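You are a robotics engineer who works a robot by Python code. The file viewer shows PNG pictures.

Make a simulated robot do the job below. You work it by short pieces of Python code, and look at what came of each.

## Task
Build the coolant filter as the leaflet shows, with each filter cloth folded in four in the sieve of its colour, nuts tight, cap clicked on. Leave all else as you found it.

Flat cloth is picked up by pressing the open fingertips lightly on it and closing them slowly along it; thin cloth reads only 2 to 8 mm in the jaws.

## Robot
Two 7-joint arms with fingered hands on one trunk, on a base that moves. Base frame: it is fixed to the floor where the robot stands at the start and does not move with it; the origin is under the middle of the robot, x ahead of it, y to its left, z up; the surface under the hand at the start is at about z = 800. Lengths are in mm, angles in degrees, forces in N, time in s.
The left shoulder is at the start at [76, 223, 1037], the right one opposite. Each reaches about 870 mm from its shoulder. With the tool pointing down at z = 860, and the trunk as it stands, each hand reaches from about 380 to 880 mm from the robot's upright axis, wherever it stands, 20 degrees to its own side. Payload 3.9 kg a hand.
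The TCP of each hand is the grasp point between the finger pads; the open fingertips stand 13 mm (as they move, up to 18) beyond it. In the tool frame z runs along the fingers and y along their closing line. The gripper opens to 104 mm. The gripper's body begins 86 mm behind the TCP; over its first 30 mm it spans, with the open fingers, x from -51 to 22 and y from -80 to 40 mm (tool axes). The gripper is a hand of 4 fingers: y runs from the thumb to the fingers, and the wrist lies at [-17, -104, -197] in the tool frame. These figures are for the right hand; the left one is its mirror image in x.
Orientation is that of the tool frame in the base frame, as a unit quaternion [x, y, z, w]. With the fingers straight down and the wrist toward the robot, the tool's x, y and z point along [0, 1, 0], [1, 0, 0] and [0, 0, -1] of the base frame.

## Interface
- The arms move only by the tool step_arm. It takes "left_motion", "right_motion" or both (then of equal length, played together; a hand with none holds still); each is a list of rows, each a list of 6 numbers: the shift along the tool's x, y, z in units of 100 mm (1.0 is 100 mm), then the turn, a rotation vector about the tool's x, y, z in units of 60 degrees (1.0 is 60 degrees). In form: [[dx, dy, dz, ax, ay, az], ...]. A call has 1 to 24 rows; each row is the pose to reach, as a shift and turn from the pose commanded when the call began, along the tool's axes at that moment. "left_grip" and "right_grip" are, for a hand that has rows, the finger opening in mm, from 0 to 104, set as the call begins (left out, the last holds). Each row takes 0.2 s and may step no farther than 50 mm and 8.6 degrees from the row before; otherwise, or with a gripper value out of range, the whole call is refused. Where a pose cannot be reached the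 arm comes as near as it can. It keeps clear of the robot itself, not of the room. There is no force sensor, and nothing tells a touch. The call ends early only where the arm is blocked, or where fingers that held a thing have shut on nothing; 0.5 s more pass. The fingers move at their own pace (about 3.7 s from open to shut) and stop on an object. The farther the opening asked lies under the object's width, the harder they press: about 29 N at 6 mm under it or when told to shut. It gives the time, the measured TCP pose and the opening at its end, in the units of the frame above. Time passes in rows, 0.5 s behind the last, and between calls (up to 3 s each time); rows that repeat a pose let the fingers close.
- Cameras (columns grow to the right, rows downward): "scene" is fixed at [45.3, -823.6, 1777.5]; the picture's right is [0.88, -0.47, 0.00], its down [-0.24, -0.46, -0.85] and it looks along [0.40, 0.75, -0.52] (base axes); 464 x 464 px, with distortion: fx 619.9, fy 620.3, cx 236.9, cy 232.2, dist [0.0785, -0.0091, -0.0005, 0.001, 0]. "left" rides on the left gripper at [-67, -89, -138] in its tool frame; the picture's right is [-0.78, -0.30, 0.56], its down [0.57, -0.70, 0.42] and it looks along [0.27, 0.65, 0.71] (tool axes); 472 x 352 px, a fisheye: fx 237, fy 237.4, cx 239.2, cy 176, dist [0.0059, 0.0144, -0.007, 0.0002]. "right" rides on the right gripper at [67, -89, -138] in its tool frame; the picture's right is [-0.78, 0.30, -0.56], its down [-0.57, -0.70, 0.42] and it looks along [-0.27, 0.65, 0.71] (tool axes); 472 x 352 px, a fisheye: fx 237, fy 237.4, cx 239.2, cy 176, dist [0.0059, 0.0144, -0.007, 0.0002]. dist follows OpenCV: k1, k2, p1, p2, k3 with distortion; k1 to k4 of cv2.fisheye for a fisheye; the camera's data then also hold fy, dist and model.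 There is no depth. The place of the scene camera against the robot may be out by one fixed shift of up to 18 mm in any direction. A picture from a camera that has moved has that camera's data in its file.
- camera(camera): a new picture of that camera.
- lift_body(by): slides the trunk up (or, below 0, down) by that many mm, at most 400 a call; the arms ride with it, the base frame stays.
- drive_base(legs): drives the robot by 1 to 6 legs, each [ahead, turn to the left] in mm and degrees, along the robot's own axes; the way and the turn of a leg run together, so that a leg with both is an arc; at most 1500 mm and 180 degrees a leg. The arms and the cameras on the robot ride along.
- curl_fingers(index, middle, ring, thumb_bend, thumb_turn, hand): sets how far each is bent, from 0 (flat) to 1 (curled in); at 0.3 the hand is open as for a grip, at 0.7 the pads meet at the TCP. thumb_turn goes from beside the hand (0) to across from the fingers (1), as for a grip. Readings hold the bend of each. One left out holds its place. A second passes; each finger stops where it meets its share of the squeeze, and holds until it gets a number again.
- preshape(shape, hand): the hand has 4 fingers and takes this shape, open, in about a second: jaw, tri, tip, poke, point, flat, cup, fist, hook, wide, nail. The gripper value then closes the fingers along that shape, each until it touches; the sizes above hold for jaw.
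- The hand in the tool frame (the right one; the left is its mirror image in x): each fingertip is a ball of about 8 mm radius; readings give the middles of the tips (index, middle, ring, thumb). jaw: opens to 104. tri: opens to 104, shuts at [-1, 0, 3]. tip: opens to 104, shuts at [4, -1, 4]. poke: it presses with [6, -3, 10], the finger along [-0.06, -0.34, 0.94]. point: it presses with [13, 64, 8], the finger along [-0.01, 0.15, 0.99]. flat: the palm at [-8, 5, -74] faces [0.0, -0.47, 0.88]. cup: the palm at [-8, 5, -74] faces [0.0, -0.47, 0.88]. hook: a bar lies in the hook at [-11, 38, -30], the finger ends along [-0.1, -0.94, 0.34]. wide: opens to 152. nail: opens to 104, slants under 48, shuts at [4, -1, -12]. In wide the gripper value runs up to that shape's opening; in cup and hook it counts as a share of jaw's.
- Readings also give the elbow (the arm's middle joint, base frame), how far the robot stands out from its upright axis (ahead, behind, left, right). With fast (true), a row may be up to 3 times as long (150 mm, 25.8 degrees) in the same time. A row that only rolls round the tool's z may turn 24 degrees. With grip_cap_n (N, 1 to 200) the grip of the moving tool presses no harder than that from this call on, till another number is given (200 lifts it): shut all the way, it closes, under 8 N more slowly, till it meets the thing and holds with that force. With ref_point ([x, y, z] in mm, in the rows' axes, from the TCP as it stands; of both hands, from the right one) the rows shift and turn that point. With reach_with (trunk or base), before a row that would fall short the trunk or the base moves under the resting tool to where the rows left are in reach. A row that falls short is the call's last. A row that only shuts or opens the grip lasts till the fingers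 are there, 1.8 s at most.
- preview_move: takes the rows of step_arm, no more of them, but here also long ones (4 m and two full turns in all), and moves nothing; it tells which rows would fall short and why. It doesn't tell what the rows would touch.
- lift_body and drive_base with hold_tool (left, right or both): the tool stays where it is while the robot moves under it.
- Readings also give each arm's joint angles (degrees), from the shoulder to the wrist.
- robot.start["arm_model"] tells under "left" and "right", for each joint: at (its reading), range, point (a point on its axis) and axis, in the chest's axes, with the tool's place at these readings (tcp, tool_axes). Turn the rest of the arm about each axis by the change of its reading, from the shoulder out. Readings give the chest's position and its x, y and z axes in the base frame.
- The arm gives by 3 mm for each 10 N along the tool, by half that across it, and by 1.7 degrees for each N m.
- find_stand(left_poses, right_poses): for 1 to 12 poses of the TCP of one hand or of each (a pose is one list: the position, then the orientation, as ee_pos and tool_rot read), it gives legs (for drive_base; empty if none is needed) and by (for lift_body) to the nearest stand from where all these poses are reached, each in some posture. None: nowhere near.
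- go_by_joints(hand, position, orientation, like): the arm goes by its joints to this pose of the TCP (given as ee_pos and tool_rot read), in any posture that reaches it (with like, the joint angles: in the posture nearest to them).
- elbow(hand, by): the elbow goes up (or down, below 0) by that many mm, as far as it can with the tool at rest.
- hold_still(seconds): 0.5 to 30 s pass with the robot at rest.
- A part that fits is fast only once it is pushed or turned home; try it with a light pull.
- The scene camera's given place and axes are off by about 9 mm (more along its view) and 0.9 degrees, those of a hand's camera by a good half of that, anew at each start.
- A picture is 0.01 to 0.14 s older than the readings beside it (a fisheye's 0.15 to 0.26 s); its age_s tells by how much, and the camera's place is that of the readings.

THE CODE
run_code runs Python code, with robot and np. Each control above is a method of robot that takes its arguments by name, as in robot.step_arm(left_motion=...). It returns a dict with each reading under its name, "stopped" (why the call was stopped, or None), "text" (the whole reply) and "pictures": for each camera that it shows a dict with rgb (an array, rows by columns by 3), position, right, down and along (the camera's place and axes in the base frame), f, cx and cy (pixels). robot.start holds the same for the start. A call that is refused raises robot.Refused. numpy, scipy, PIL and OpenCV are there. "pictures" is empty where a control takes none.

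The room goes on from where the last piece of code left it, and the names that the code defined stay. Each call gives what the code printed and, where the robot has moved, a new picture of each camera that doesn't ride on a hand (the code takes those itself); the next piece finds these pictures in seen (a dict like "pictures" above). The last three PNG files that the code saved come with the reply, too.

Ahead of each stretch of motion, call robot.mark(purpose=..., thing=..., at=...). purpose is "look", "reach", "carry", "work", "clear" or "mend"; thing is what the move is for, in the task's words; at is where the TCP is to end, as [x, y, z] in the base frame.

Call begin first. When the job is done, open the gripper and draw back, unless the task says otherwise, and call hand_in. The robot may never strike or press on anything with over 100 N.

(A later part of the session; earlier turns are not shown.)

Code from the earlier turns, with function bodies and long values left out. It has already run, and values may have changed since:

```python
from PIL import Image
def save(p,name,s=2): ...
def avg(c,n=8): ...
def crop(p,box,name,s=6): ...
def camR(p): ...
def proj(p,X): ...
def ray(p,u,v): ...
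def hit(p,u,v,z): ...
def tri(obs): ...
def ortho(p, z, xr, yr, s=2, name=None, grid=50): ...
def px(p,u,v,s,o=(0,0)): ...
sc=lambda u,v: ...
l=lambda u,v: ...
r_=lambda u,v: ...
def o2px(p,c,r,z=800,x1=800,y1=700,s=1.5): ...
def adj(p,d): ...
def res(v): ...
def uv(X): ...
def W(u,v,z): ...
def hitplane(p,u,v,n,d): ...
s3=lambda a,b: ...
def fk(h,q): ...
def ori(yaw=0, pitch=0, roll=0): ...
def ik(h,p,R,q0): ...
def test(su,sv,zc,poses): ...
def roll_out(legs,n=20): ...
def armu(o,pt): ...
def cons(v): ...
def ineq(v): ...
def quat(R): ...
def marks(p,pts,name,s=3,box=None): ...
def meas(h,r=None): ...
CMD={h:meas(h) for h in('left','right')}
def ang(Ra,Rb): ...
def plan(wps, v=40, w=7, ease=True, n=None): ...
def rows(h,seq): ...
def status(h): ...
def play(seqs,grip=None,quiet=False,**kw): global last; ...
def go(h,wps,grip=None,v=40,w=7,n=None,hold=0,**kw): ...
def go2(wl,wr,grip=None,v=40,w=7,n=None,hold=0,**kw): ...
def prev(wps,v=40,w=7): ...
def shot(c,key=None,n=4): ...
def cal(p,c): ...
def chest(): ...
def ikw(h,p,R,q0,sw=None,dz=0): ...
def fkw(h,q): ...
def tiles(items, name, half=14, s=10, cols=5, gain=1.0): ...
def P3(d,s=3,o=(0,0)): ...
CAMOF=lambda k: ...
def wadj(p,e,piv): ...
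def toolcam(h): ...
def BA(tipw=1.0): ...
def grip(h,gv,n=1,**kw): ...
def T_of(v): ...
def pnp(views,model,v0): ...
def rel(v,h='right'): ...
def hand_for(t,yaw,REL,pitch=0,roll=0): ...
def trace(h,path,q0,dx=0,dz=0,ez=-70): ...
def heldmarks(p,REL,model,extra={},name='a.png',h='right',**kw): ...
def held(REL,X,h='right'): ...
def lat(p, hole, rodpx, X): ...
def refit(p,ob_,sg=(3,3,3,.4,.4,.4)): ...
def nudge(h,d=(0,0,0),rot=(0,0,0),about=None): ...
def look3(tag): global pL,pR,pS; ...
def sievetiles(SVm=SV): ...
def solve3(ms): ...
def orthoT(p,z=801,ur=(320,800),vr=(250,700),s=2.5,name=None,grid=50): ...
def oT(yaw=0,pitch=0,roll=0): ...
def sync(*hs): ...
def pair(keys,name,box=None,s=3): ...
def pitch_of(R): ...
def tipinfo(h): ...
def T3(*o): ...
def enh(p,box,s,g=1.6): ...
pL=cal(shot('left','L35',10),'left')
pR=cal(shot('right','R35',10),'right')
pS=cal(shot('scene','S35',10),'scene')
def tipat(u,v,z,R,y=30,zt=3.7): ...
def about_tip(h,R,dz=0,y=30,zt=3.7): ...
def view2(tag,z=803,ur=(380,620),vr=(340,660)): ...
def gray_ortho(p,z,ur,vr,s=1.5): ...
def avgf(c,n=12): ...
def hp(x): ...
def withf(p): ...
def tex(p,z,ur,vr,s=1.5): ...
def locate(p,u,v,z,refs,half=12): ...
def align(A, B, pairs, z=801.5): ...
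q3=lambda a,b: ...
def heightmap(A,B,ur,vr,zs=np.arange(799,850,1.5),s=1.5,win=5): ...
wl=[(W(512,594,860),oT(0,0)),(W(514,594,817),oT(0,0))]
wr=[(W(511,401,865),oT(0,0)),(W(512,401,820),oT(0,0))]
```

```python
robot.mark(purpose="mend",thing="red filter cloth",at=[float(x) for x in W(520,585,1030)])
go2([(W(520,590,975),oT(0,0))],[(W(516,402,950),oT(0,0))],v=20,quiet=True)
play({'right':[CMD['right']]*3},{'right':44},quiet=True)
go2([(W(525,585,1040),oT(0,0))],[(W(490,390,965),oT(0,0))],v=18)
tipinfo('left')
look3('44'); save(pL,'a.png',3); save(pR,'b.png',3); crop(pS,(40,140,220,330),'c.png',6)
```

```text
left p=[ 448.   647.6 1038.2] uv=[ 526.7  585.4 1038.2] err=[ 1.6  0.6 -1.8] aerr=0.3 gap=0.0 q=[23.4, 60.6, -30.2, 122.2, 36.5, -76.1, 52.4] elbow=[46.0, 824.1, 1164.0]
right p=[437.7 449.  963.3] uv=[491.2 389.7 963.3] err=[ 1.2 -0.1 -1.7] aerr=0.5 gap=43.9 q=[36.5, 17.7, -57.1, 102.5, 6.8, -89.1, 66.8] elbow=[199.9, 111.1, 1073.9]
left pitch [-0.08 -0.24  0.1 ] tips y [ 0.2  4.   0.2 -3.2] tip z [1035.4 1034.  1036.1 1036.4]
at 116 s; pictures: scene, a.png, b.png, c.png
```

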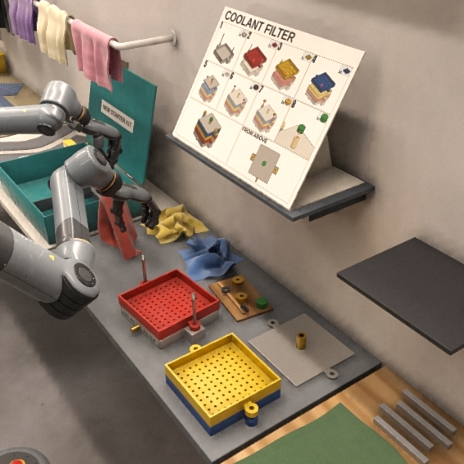

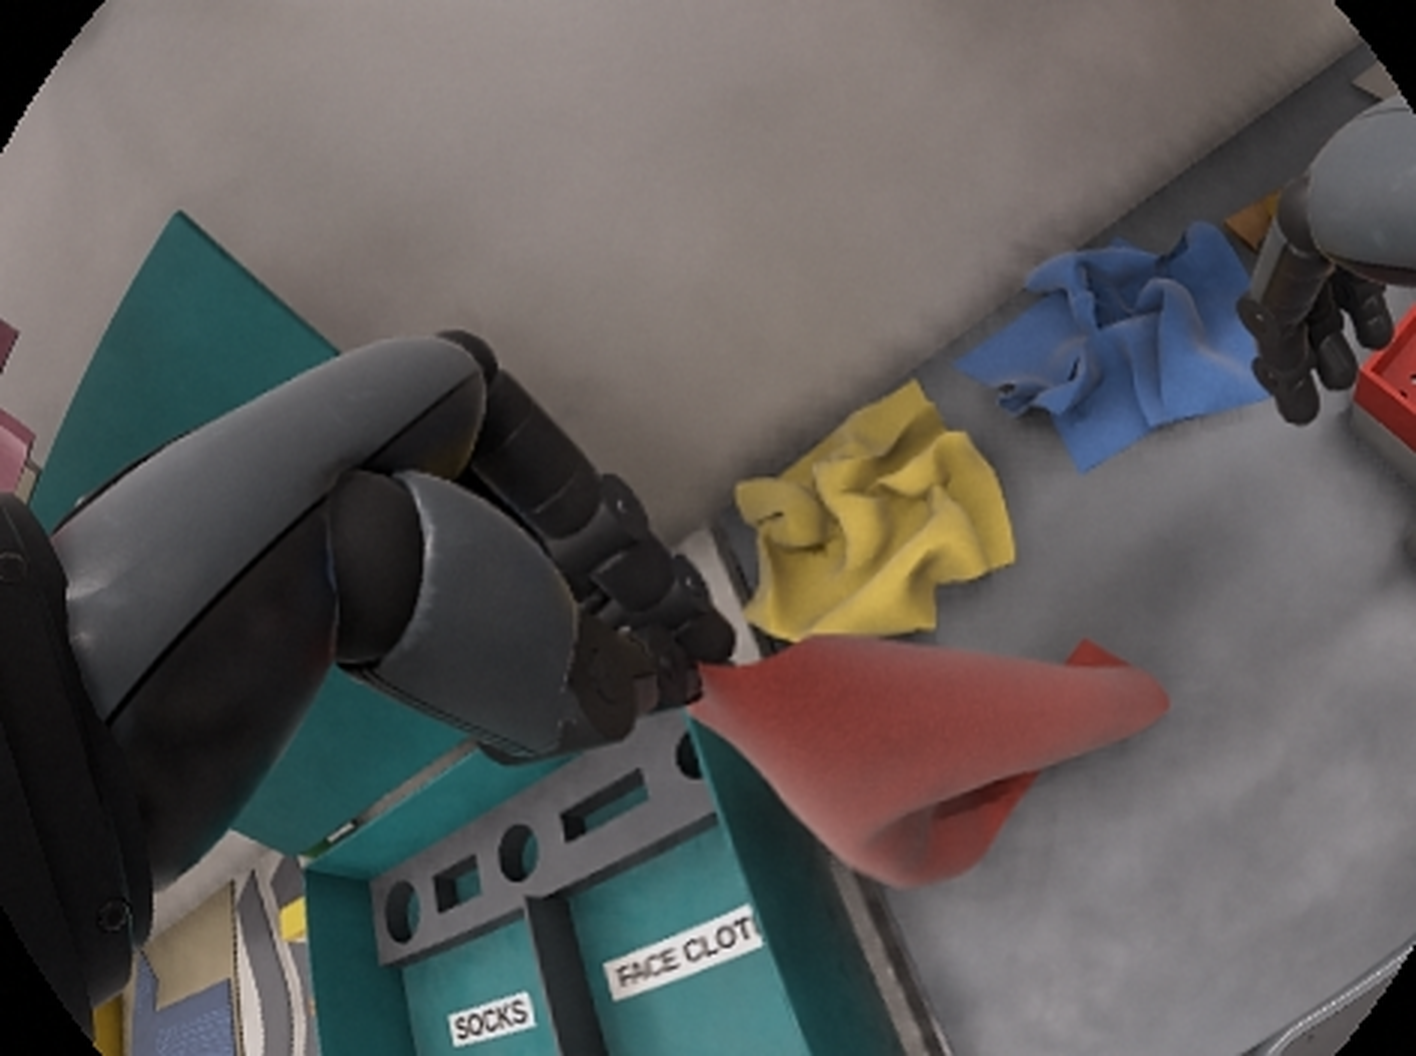

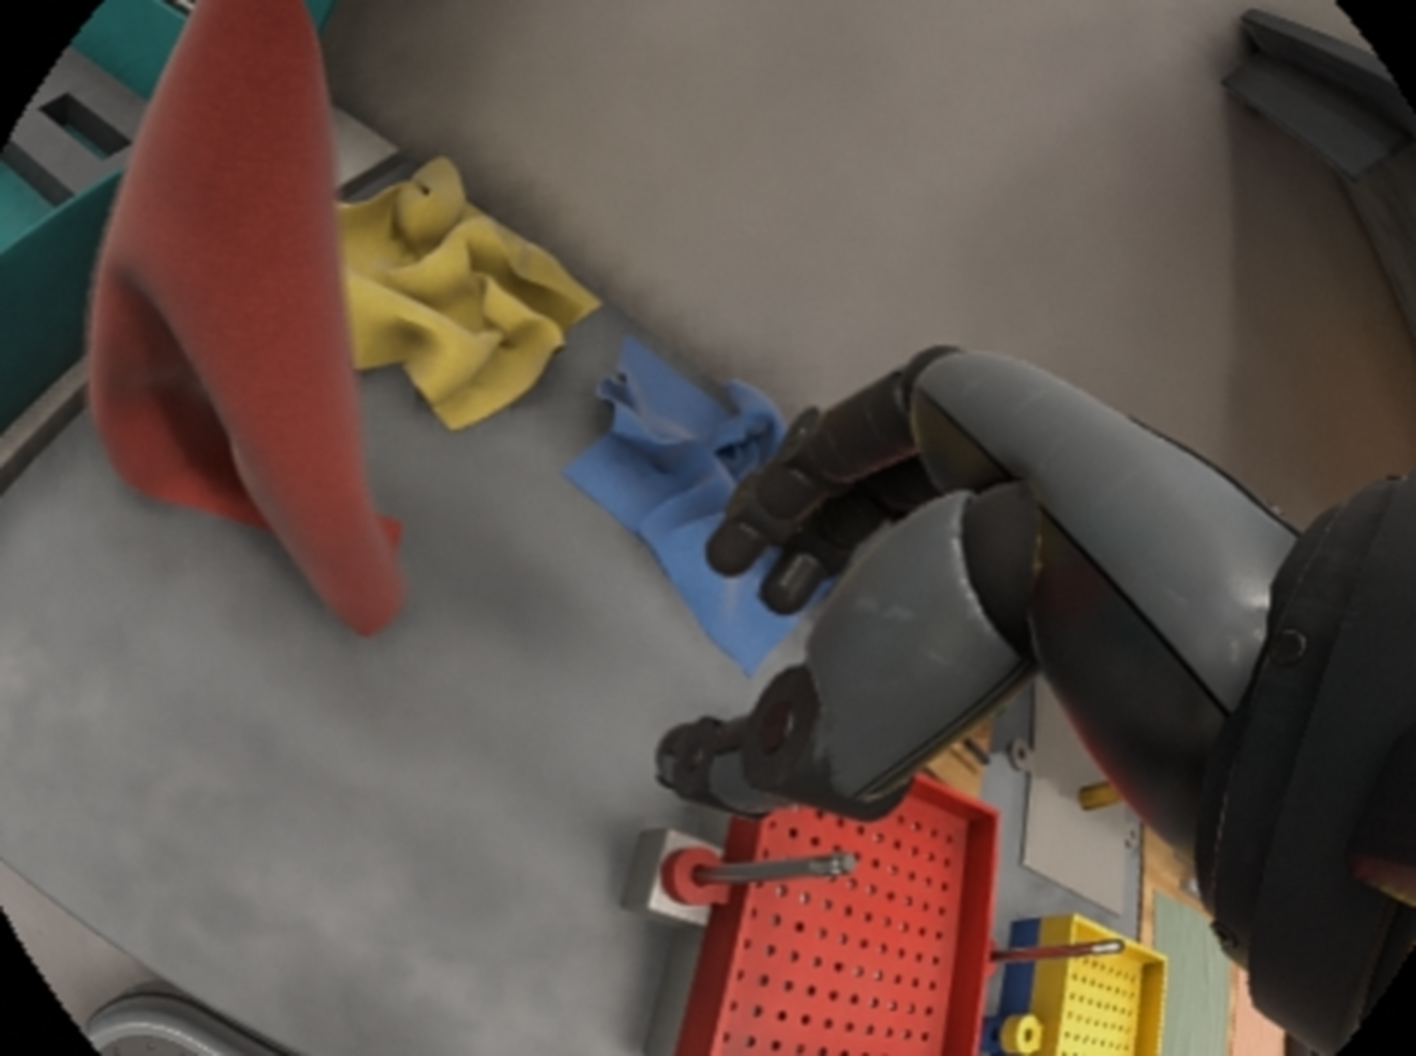

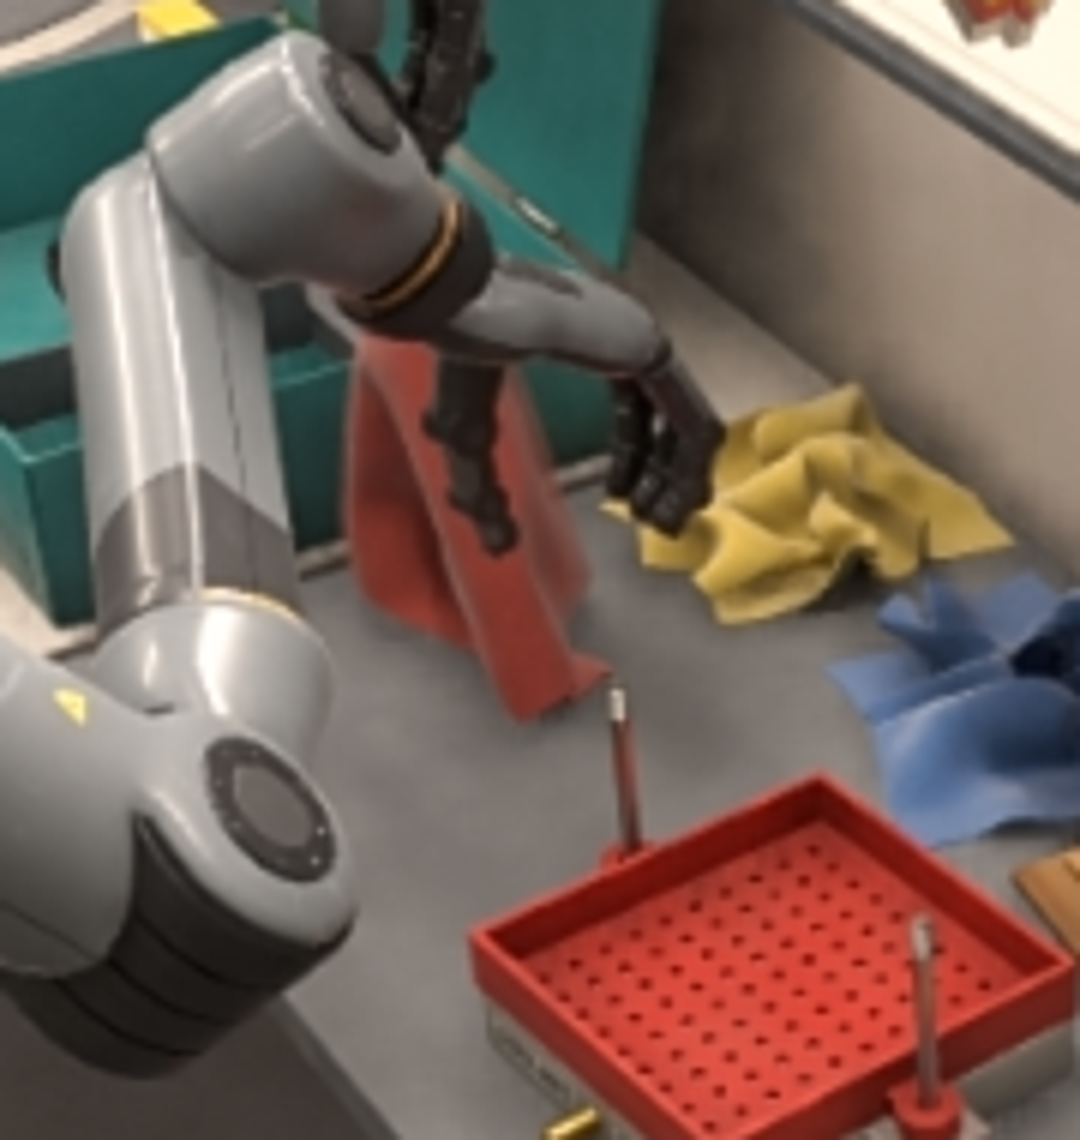

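```python
wl=[(W(535,560,1100),oT(-12,0)),(W(555,450,1160),oT(-35,0))]
wr=[(W(430,320,985),oT(10,0)),(W(400,265,985),oT(20,0))]
prev({'left':wl,'right':wr},v=22,w=5)
go2(wl,wr,v=22,w=5,hold=1)
look3('45'); save(pL,'a.png',3); save(pR,'b.png',3); crop(pS,(60,110,240,310),'c.png',6)
```

```text
12 rows; every row is in reach
left fingertips at the last pose, as now bent (base frame): [[493.0, 511.0, 1156.0], [504.0, 526.0, 1154.0], [509.0, 543.0, 1157.0], [495.0, 523.0, 1158.0]]
right fingertips at the last pose, as now bent (base frame): [[386.0, 335.0, 980.0], [395.0, 317.0, 980.0], [405.0, 298.0, 984.0], [336.0, 299.0, 981.0]]
left p=[ 495.8  517.7 1158.2] uv=[ 557.6  450.5 1158.2] err=[ 2.5  0.8 -1.8] aerr=0.5 gap=0.0 q=[50.8, 50.0, -33.1, 112.0, 61.6, -80.9, 24.1] elbow=[160.0, 775.9, 1206.0]
right p=[363.5 313.6 983.8] uv=[400.4 264.9 983.8] err=[ 0.4 -0.1 -1.2] aerr=0.3 gap=43.9 q=[16.3, 47.0, -46.5, 135.9, 17.8, -78.1, 47.1] elbow=[116.9, -47.0, 1094.0]
at 123 s; pictures: scene, a.png, b.png, c.png
```

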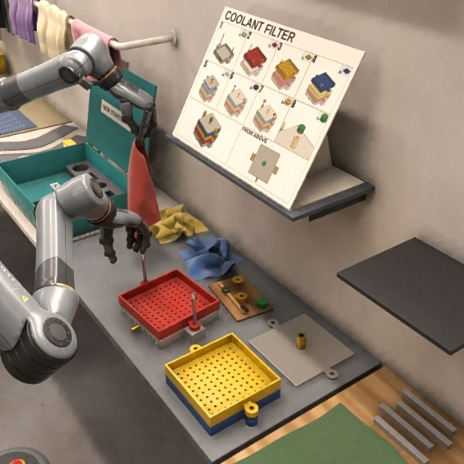

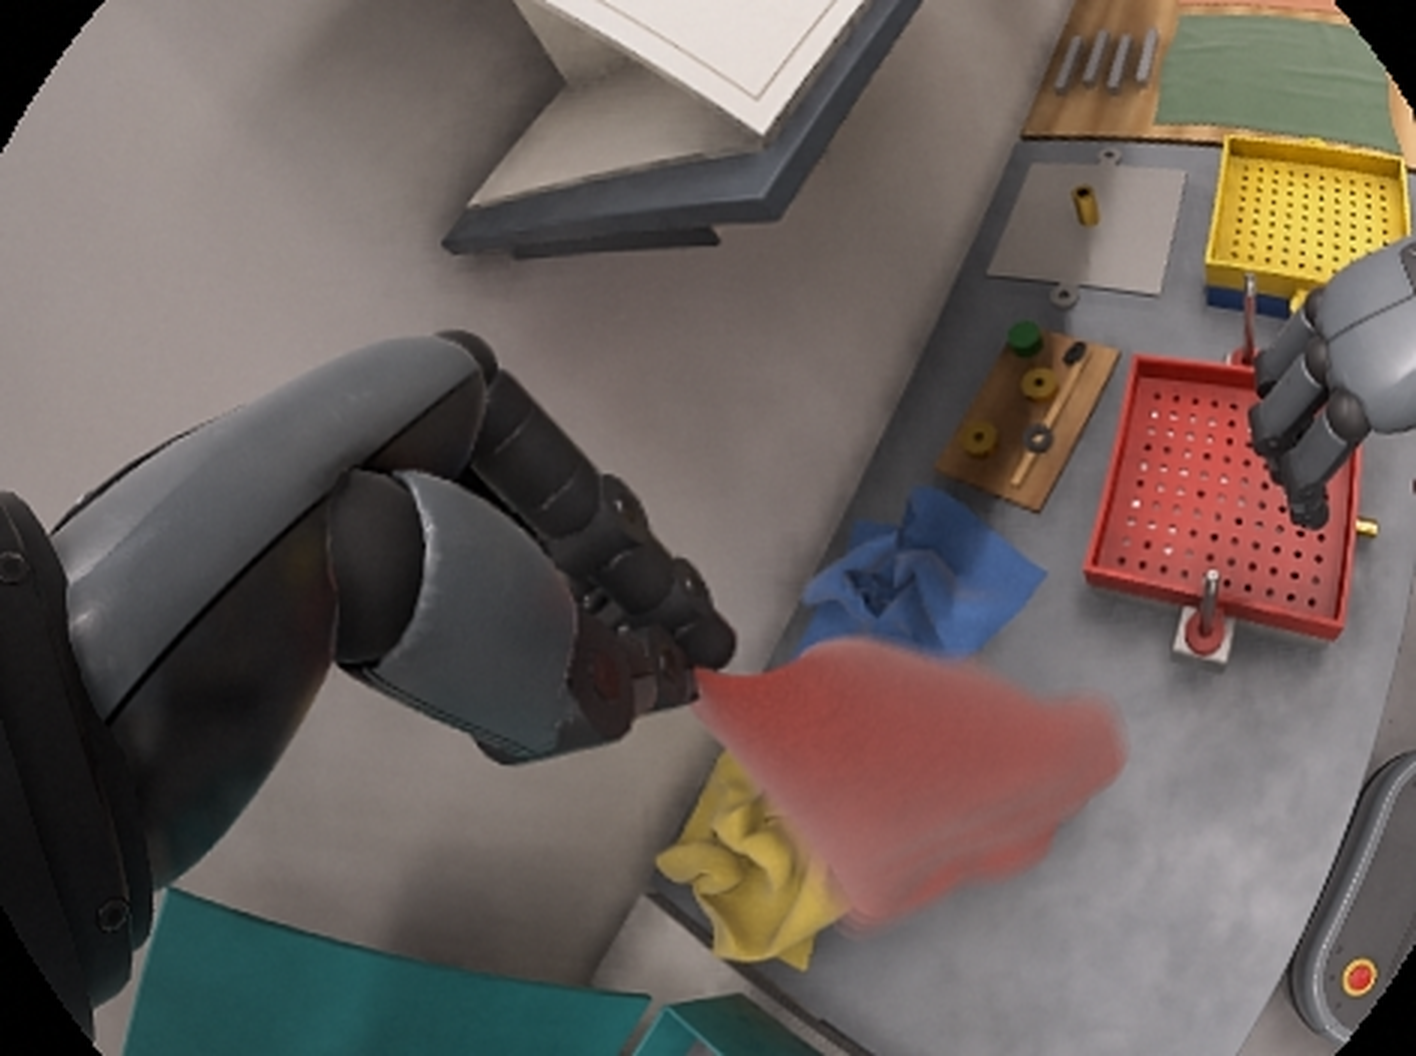

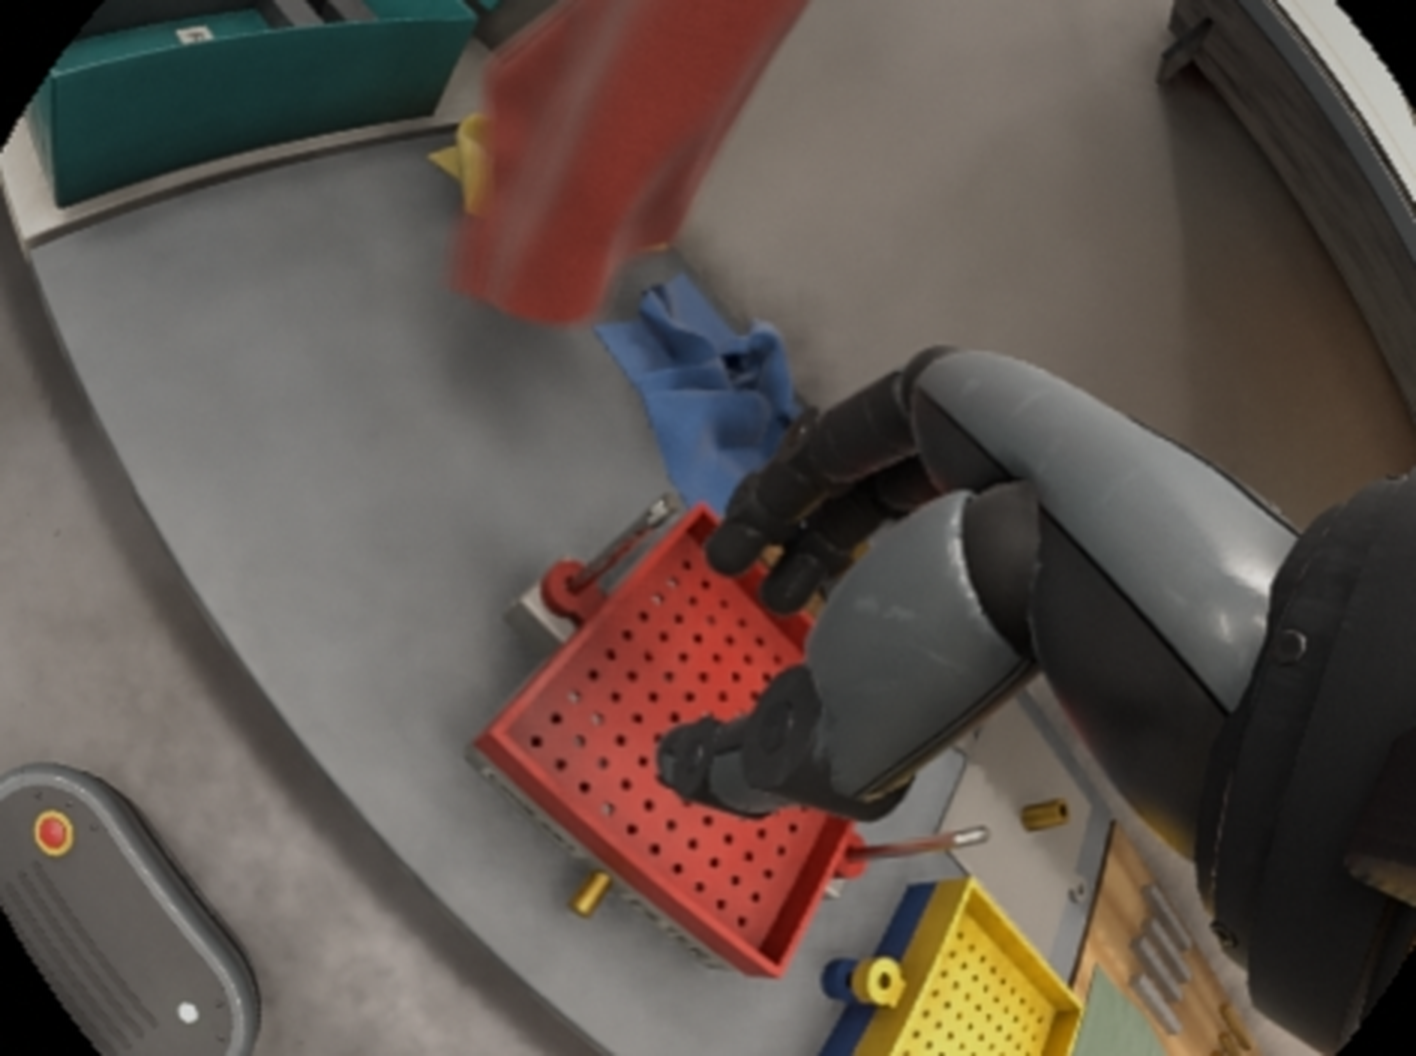

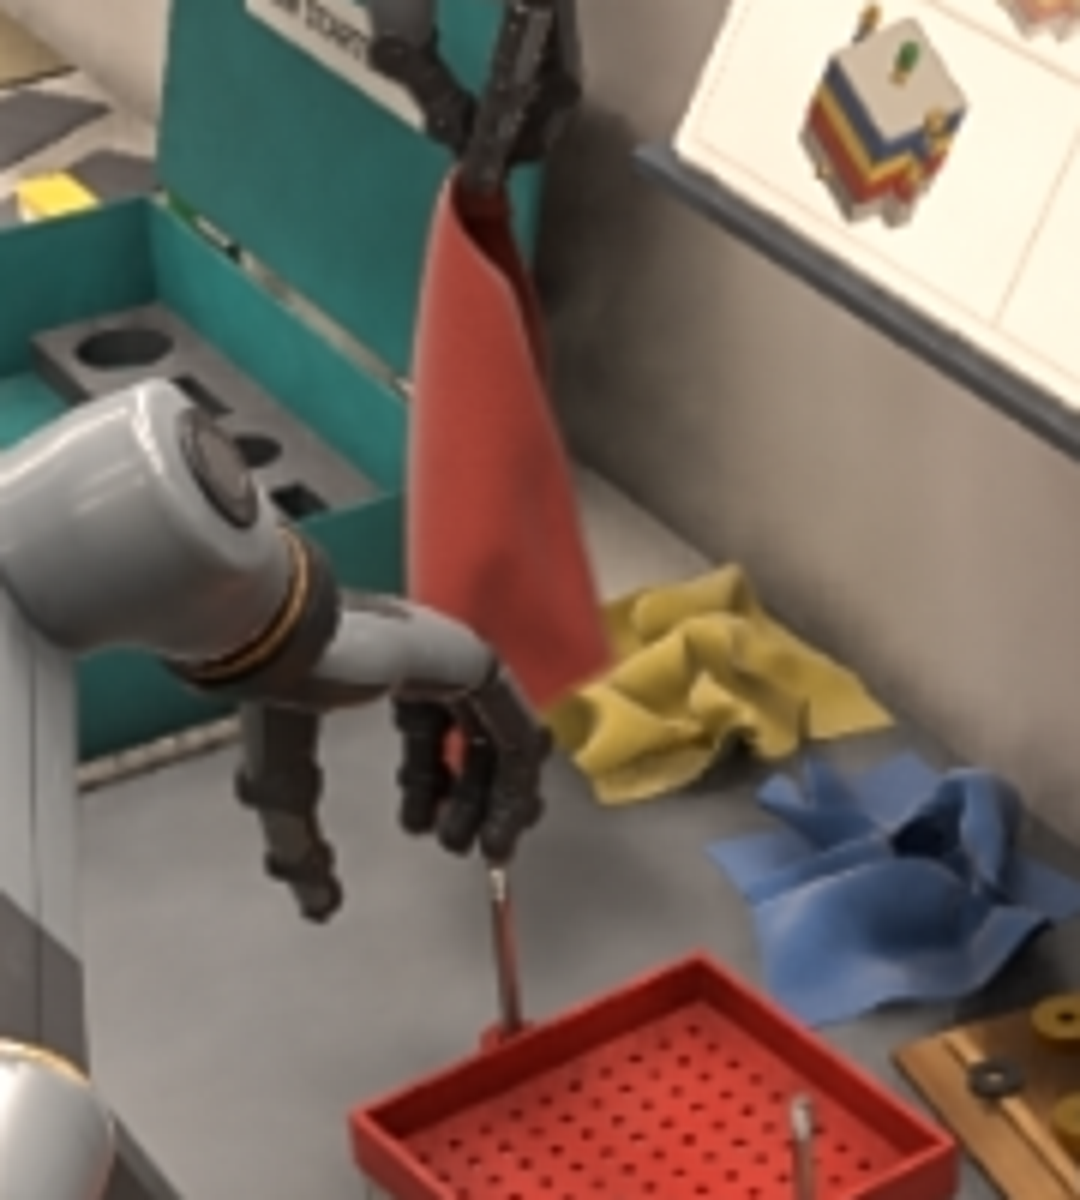

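```python
look3('45'); save(pL,'a.png',3); save(pR,'b.png',3); crop(pS,(100,125,200,270),'c.png',8)
```

```text
at 125 s; pictures: a.png, b.png, c.png
```

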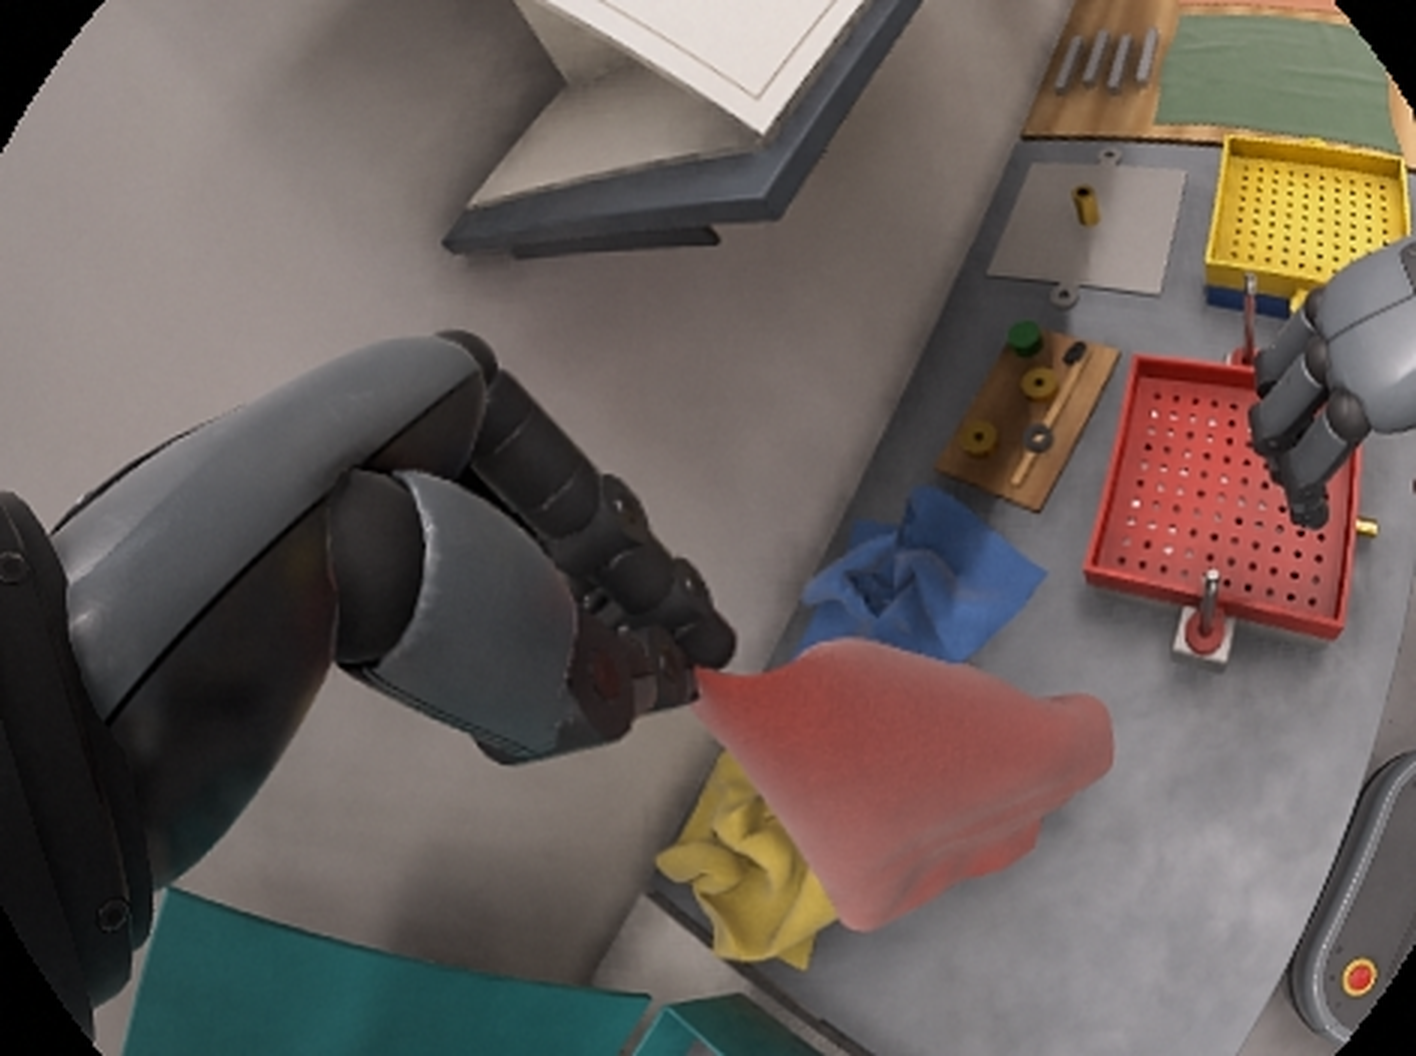

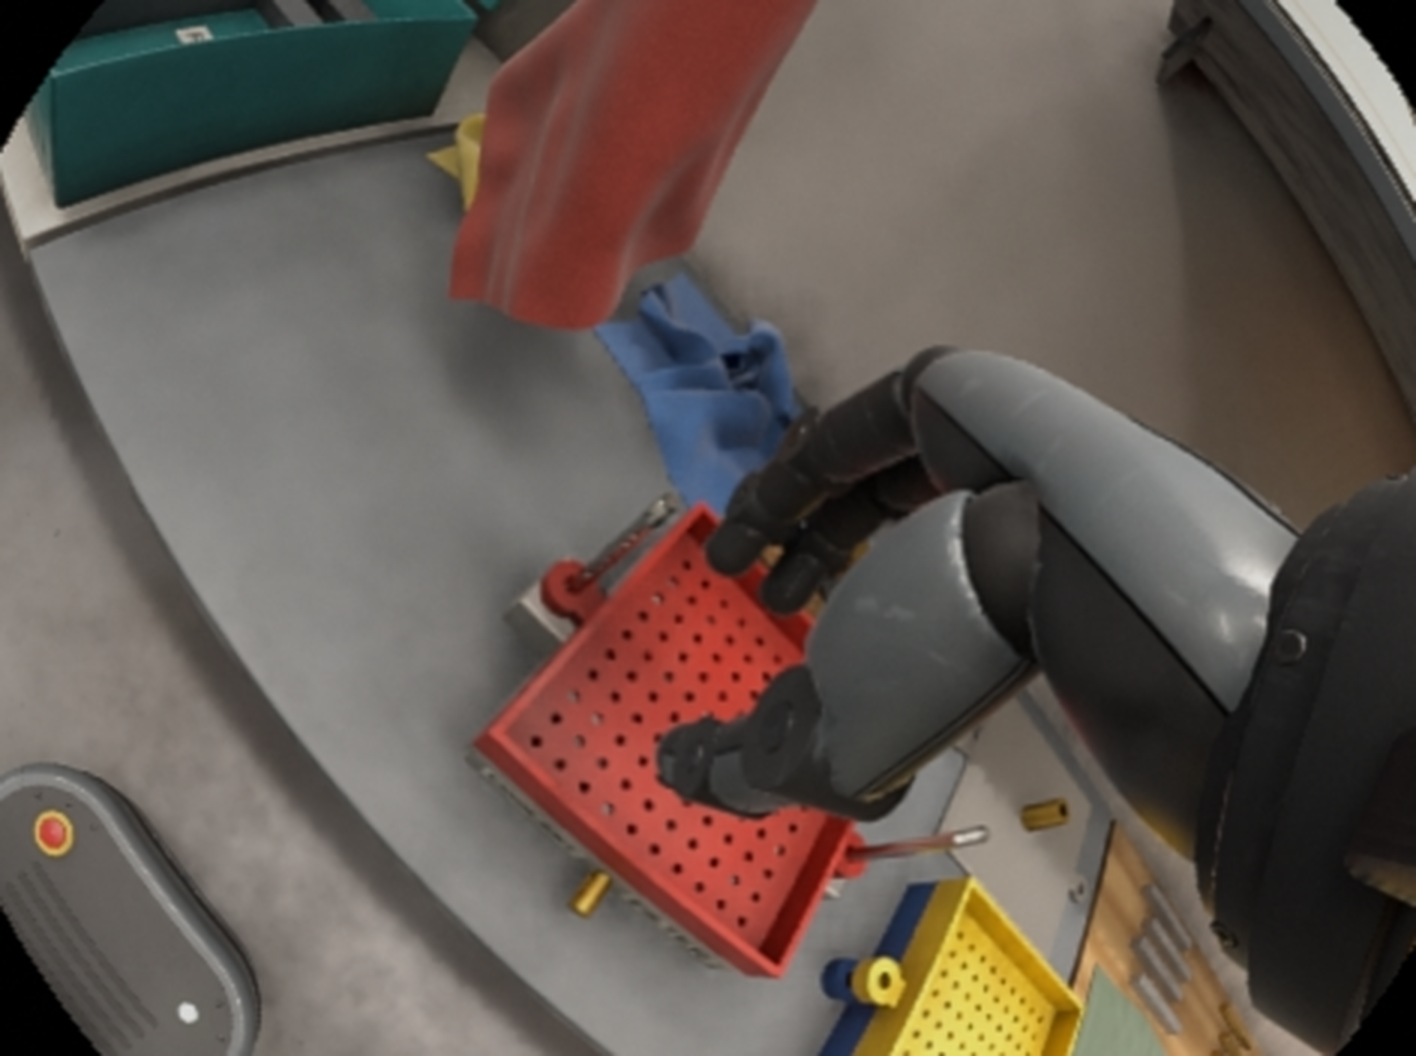

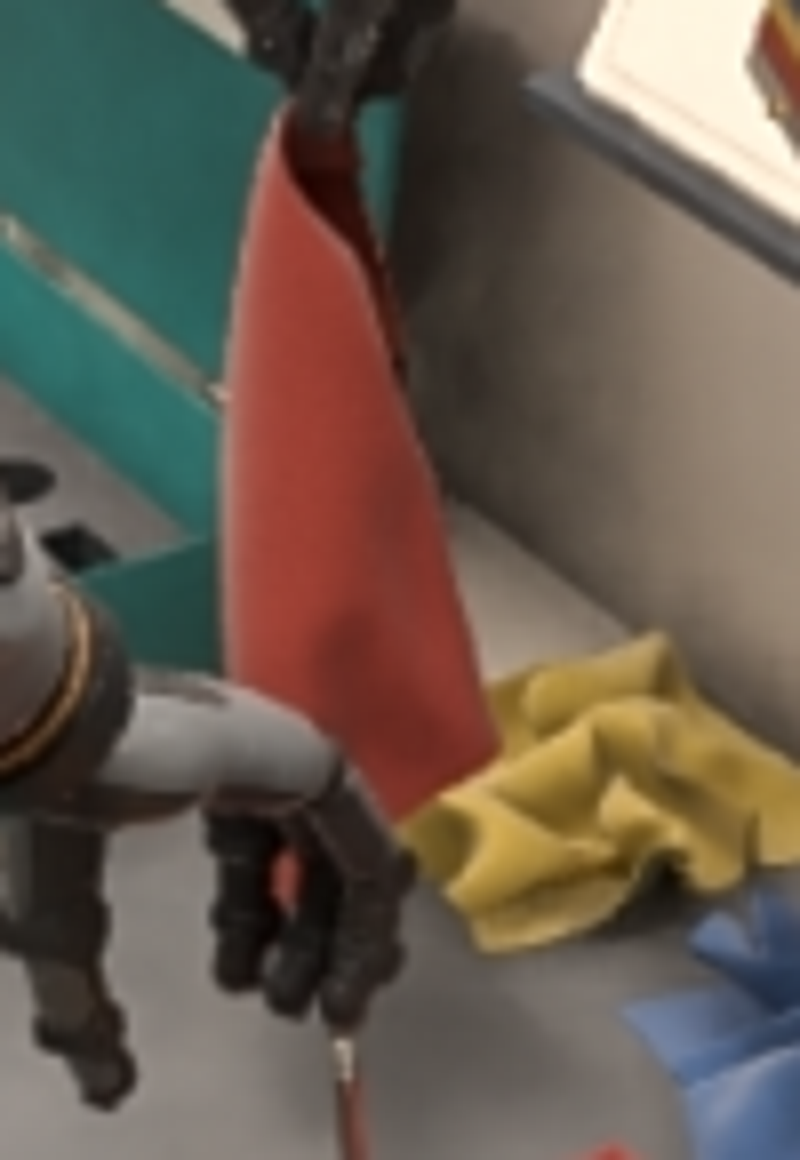

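```python
look3('46')
print(status() if callable(status) else status)
import inspect
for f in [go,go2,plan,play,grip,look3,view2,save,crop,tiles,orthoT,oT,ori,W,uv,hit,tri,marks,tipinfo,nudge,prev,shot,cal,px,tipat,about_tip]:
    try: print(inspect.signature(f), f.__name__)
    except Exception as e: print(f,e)
```

```text
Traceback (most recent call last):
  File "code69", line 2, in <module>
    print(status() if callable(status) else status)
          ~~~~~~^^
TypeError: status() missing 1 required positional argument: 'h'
at 125 s; pictures: none, as the robot has not moved
```

```python
print(status('left'));print(status('right'))
save(pL,'a.png',3); save(pR,'b.png',3); save(pS,'c.png',3)
```

```text
left p=[ 495.8  517.7 1158.2] uv=[ 557.6  450.5 1158.2] err=[ 2.5  0.8 -1.8] aerr=0.5 gap=0.0 q=[50.8, 50.0, -33.1, 112.0, 61.6, -80.9, 24.1] elbow=[160.0, 775.9, 1206.0]
right p=[363.5 313.6 983.8] uv=[400.4 264.9 983.8] err=[ 0.4 -0.1 -1.2] aerr=0.3 gap=43.9 q=[16.3, 47.0, -46.5, 135.9, 17.8, -78.1, 47.1] elbow=[116.9, -47.0, 1094.0]
at 125 s; pictures: a.png, b.png, c.png
```

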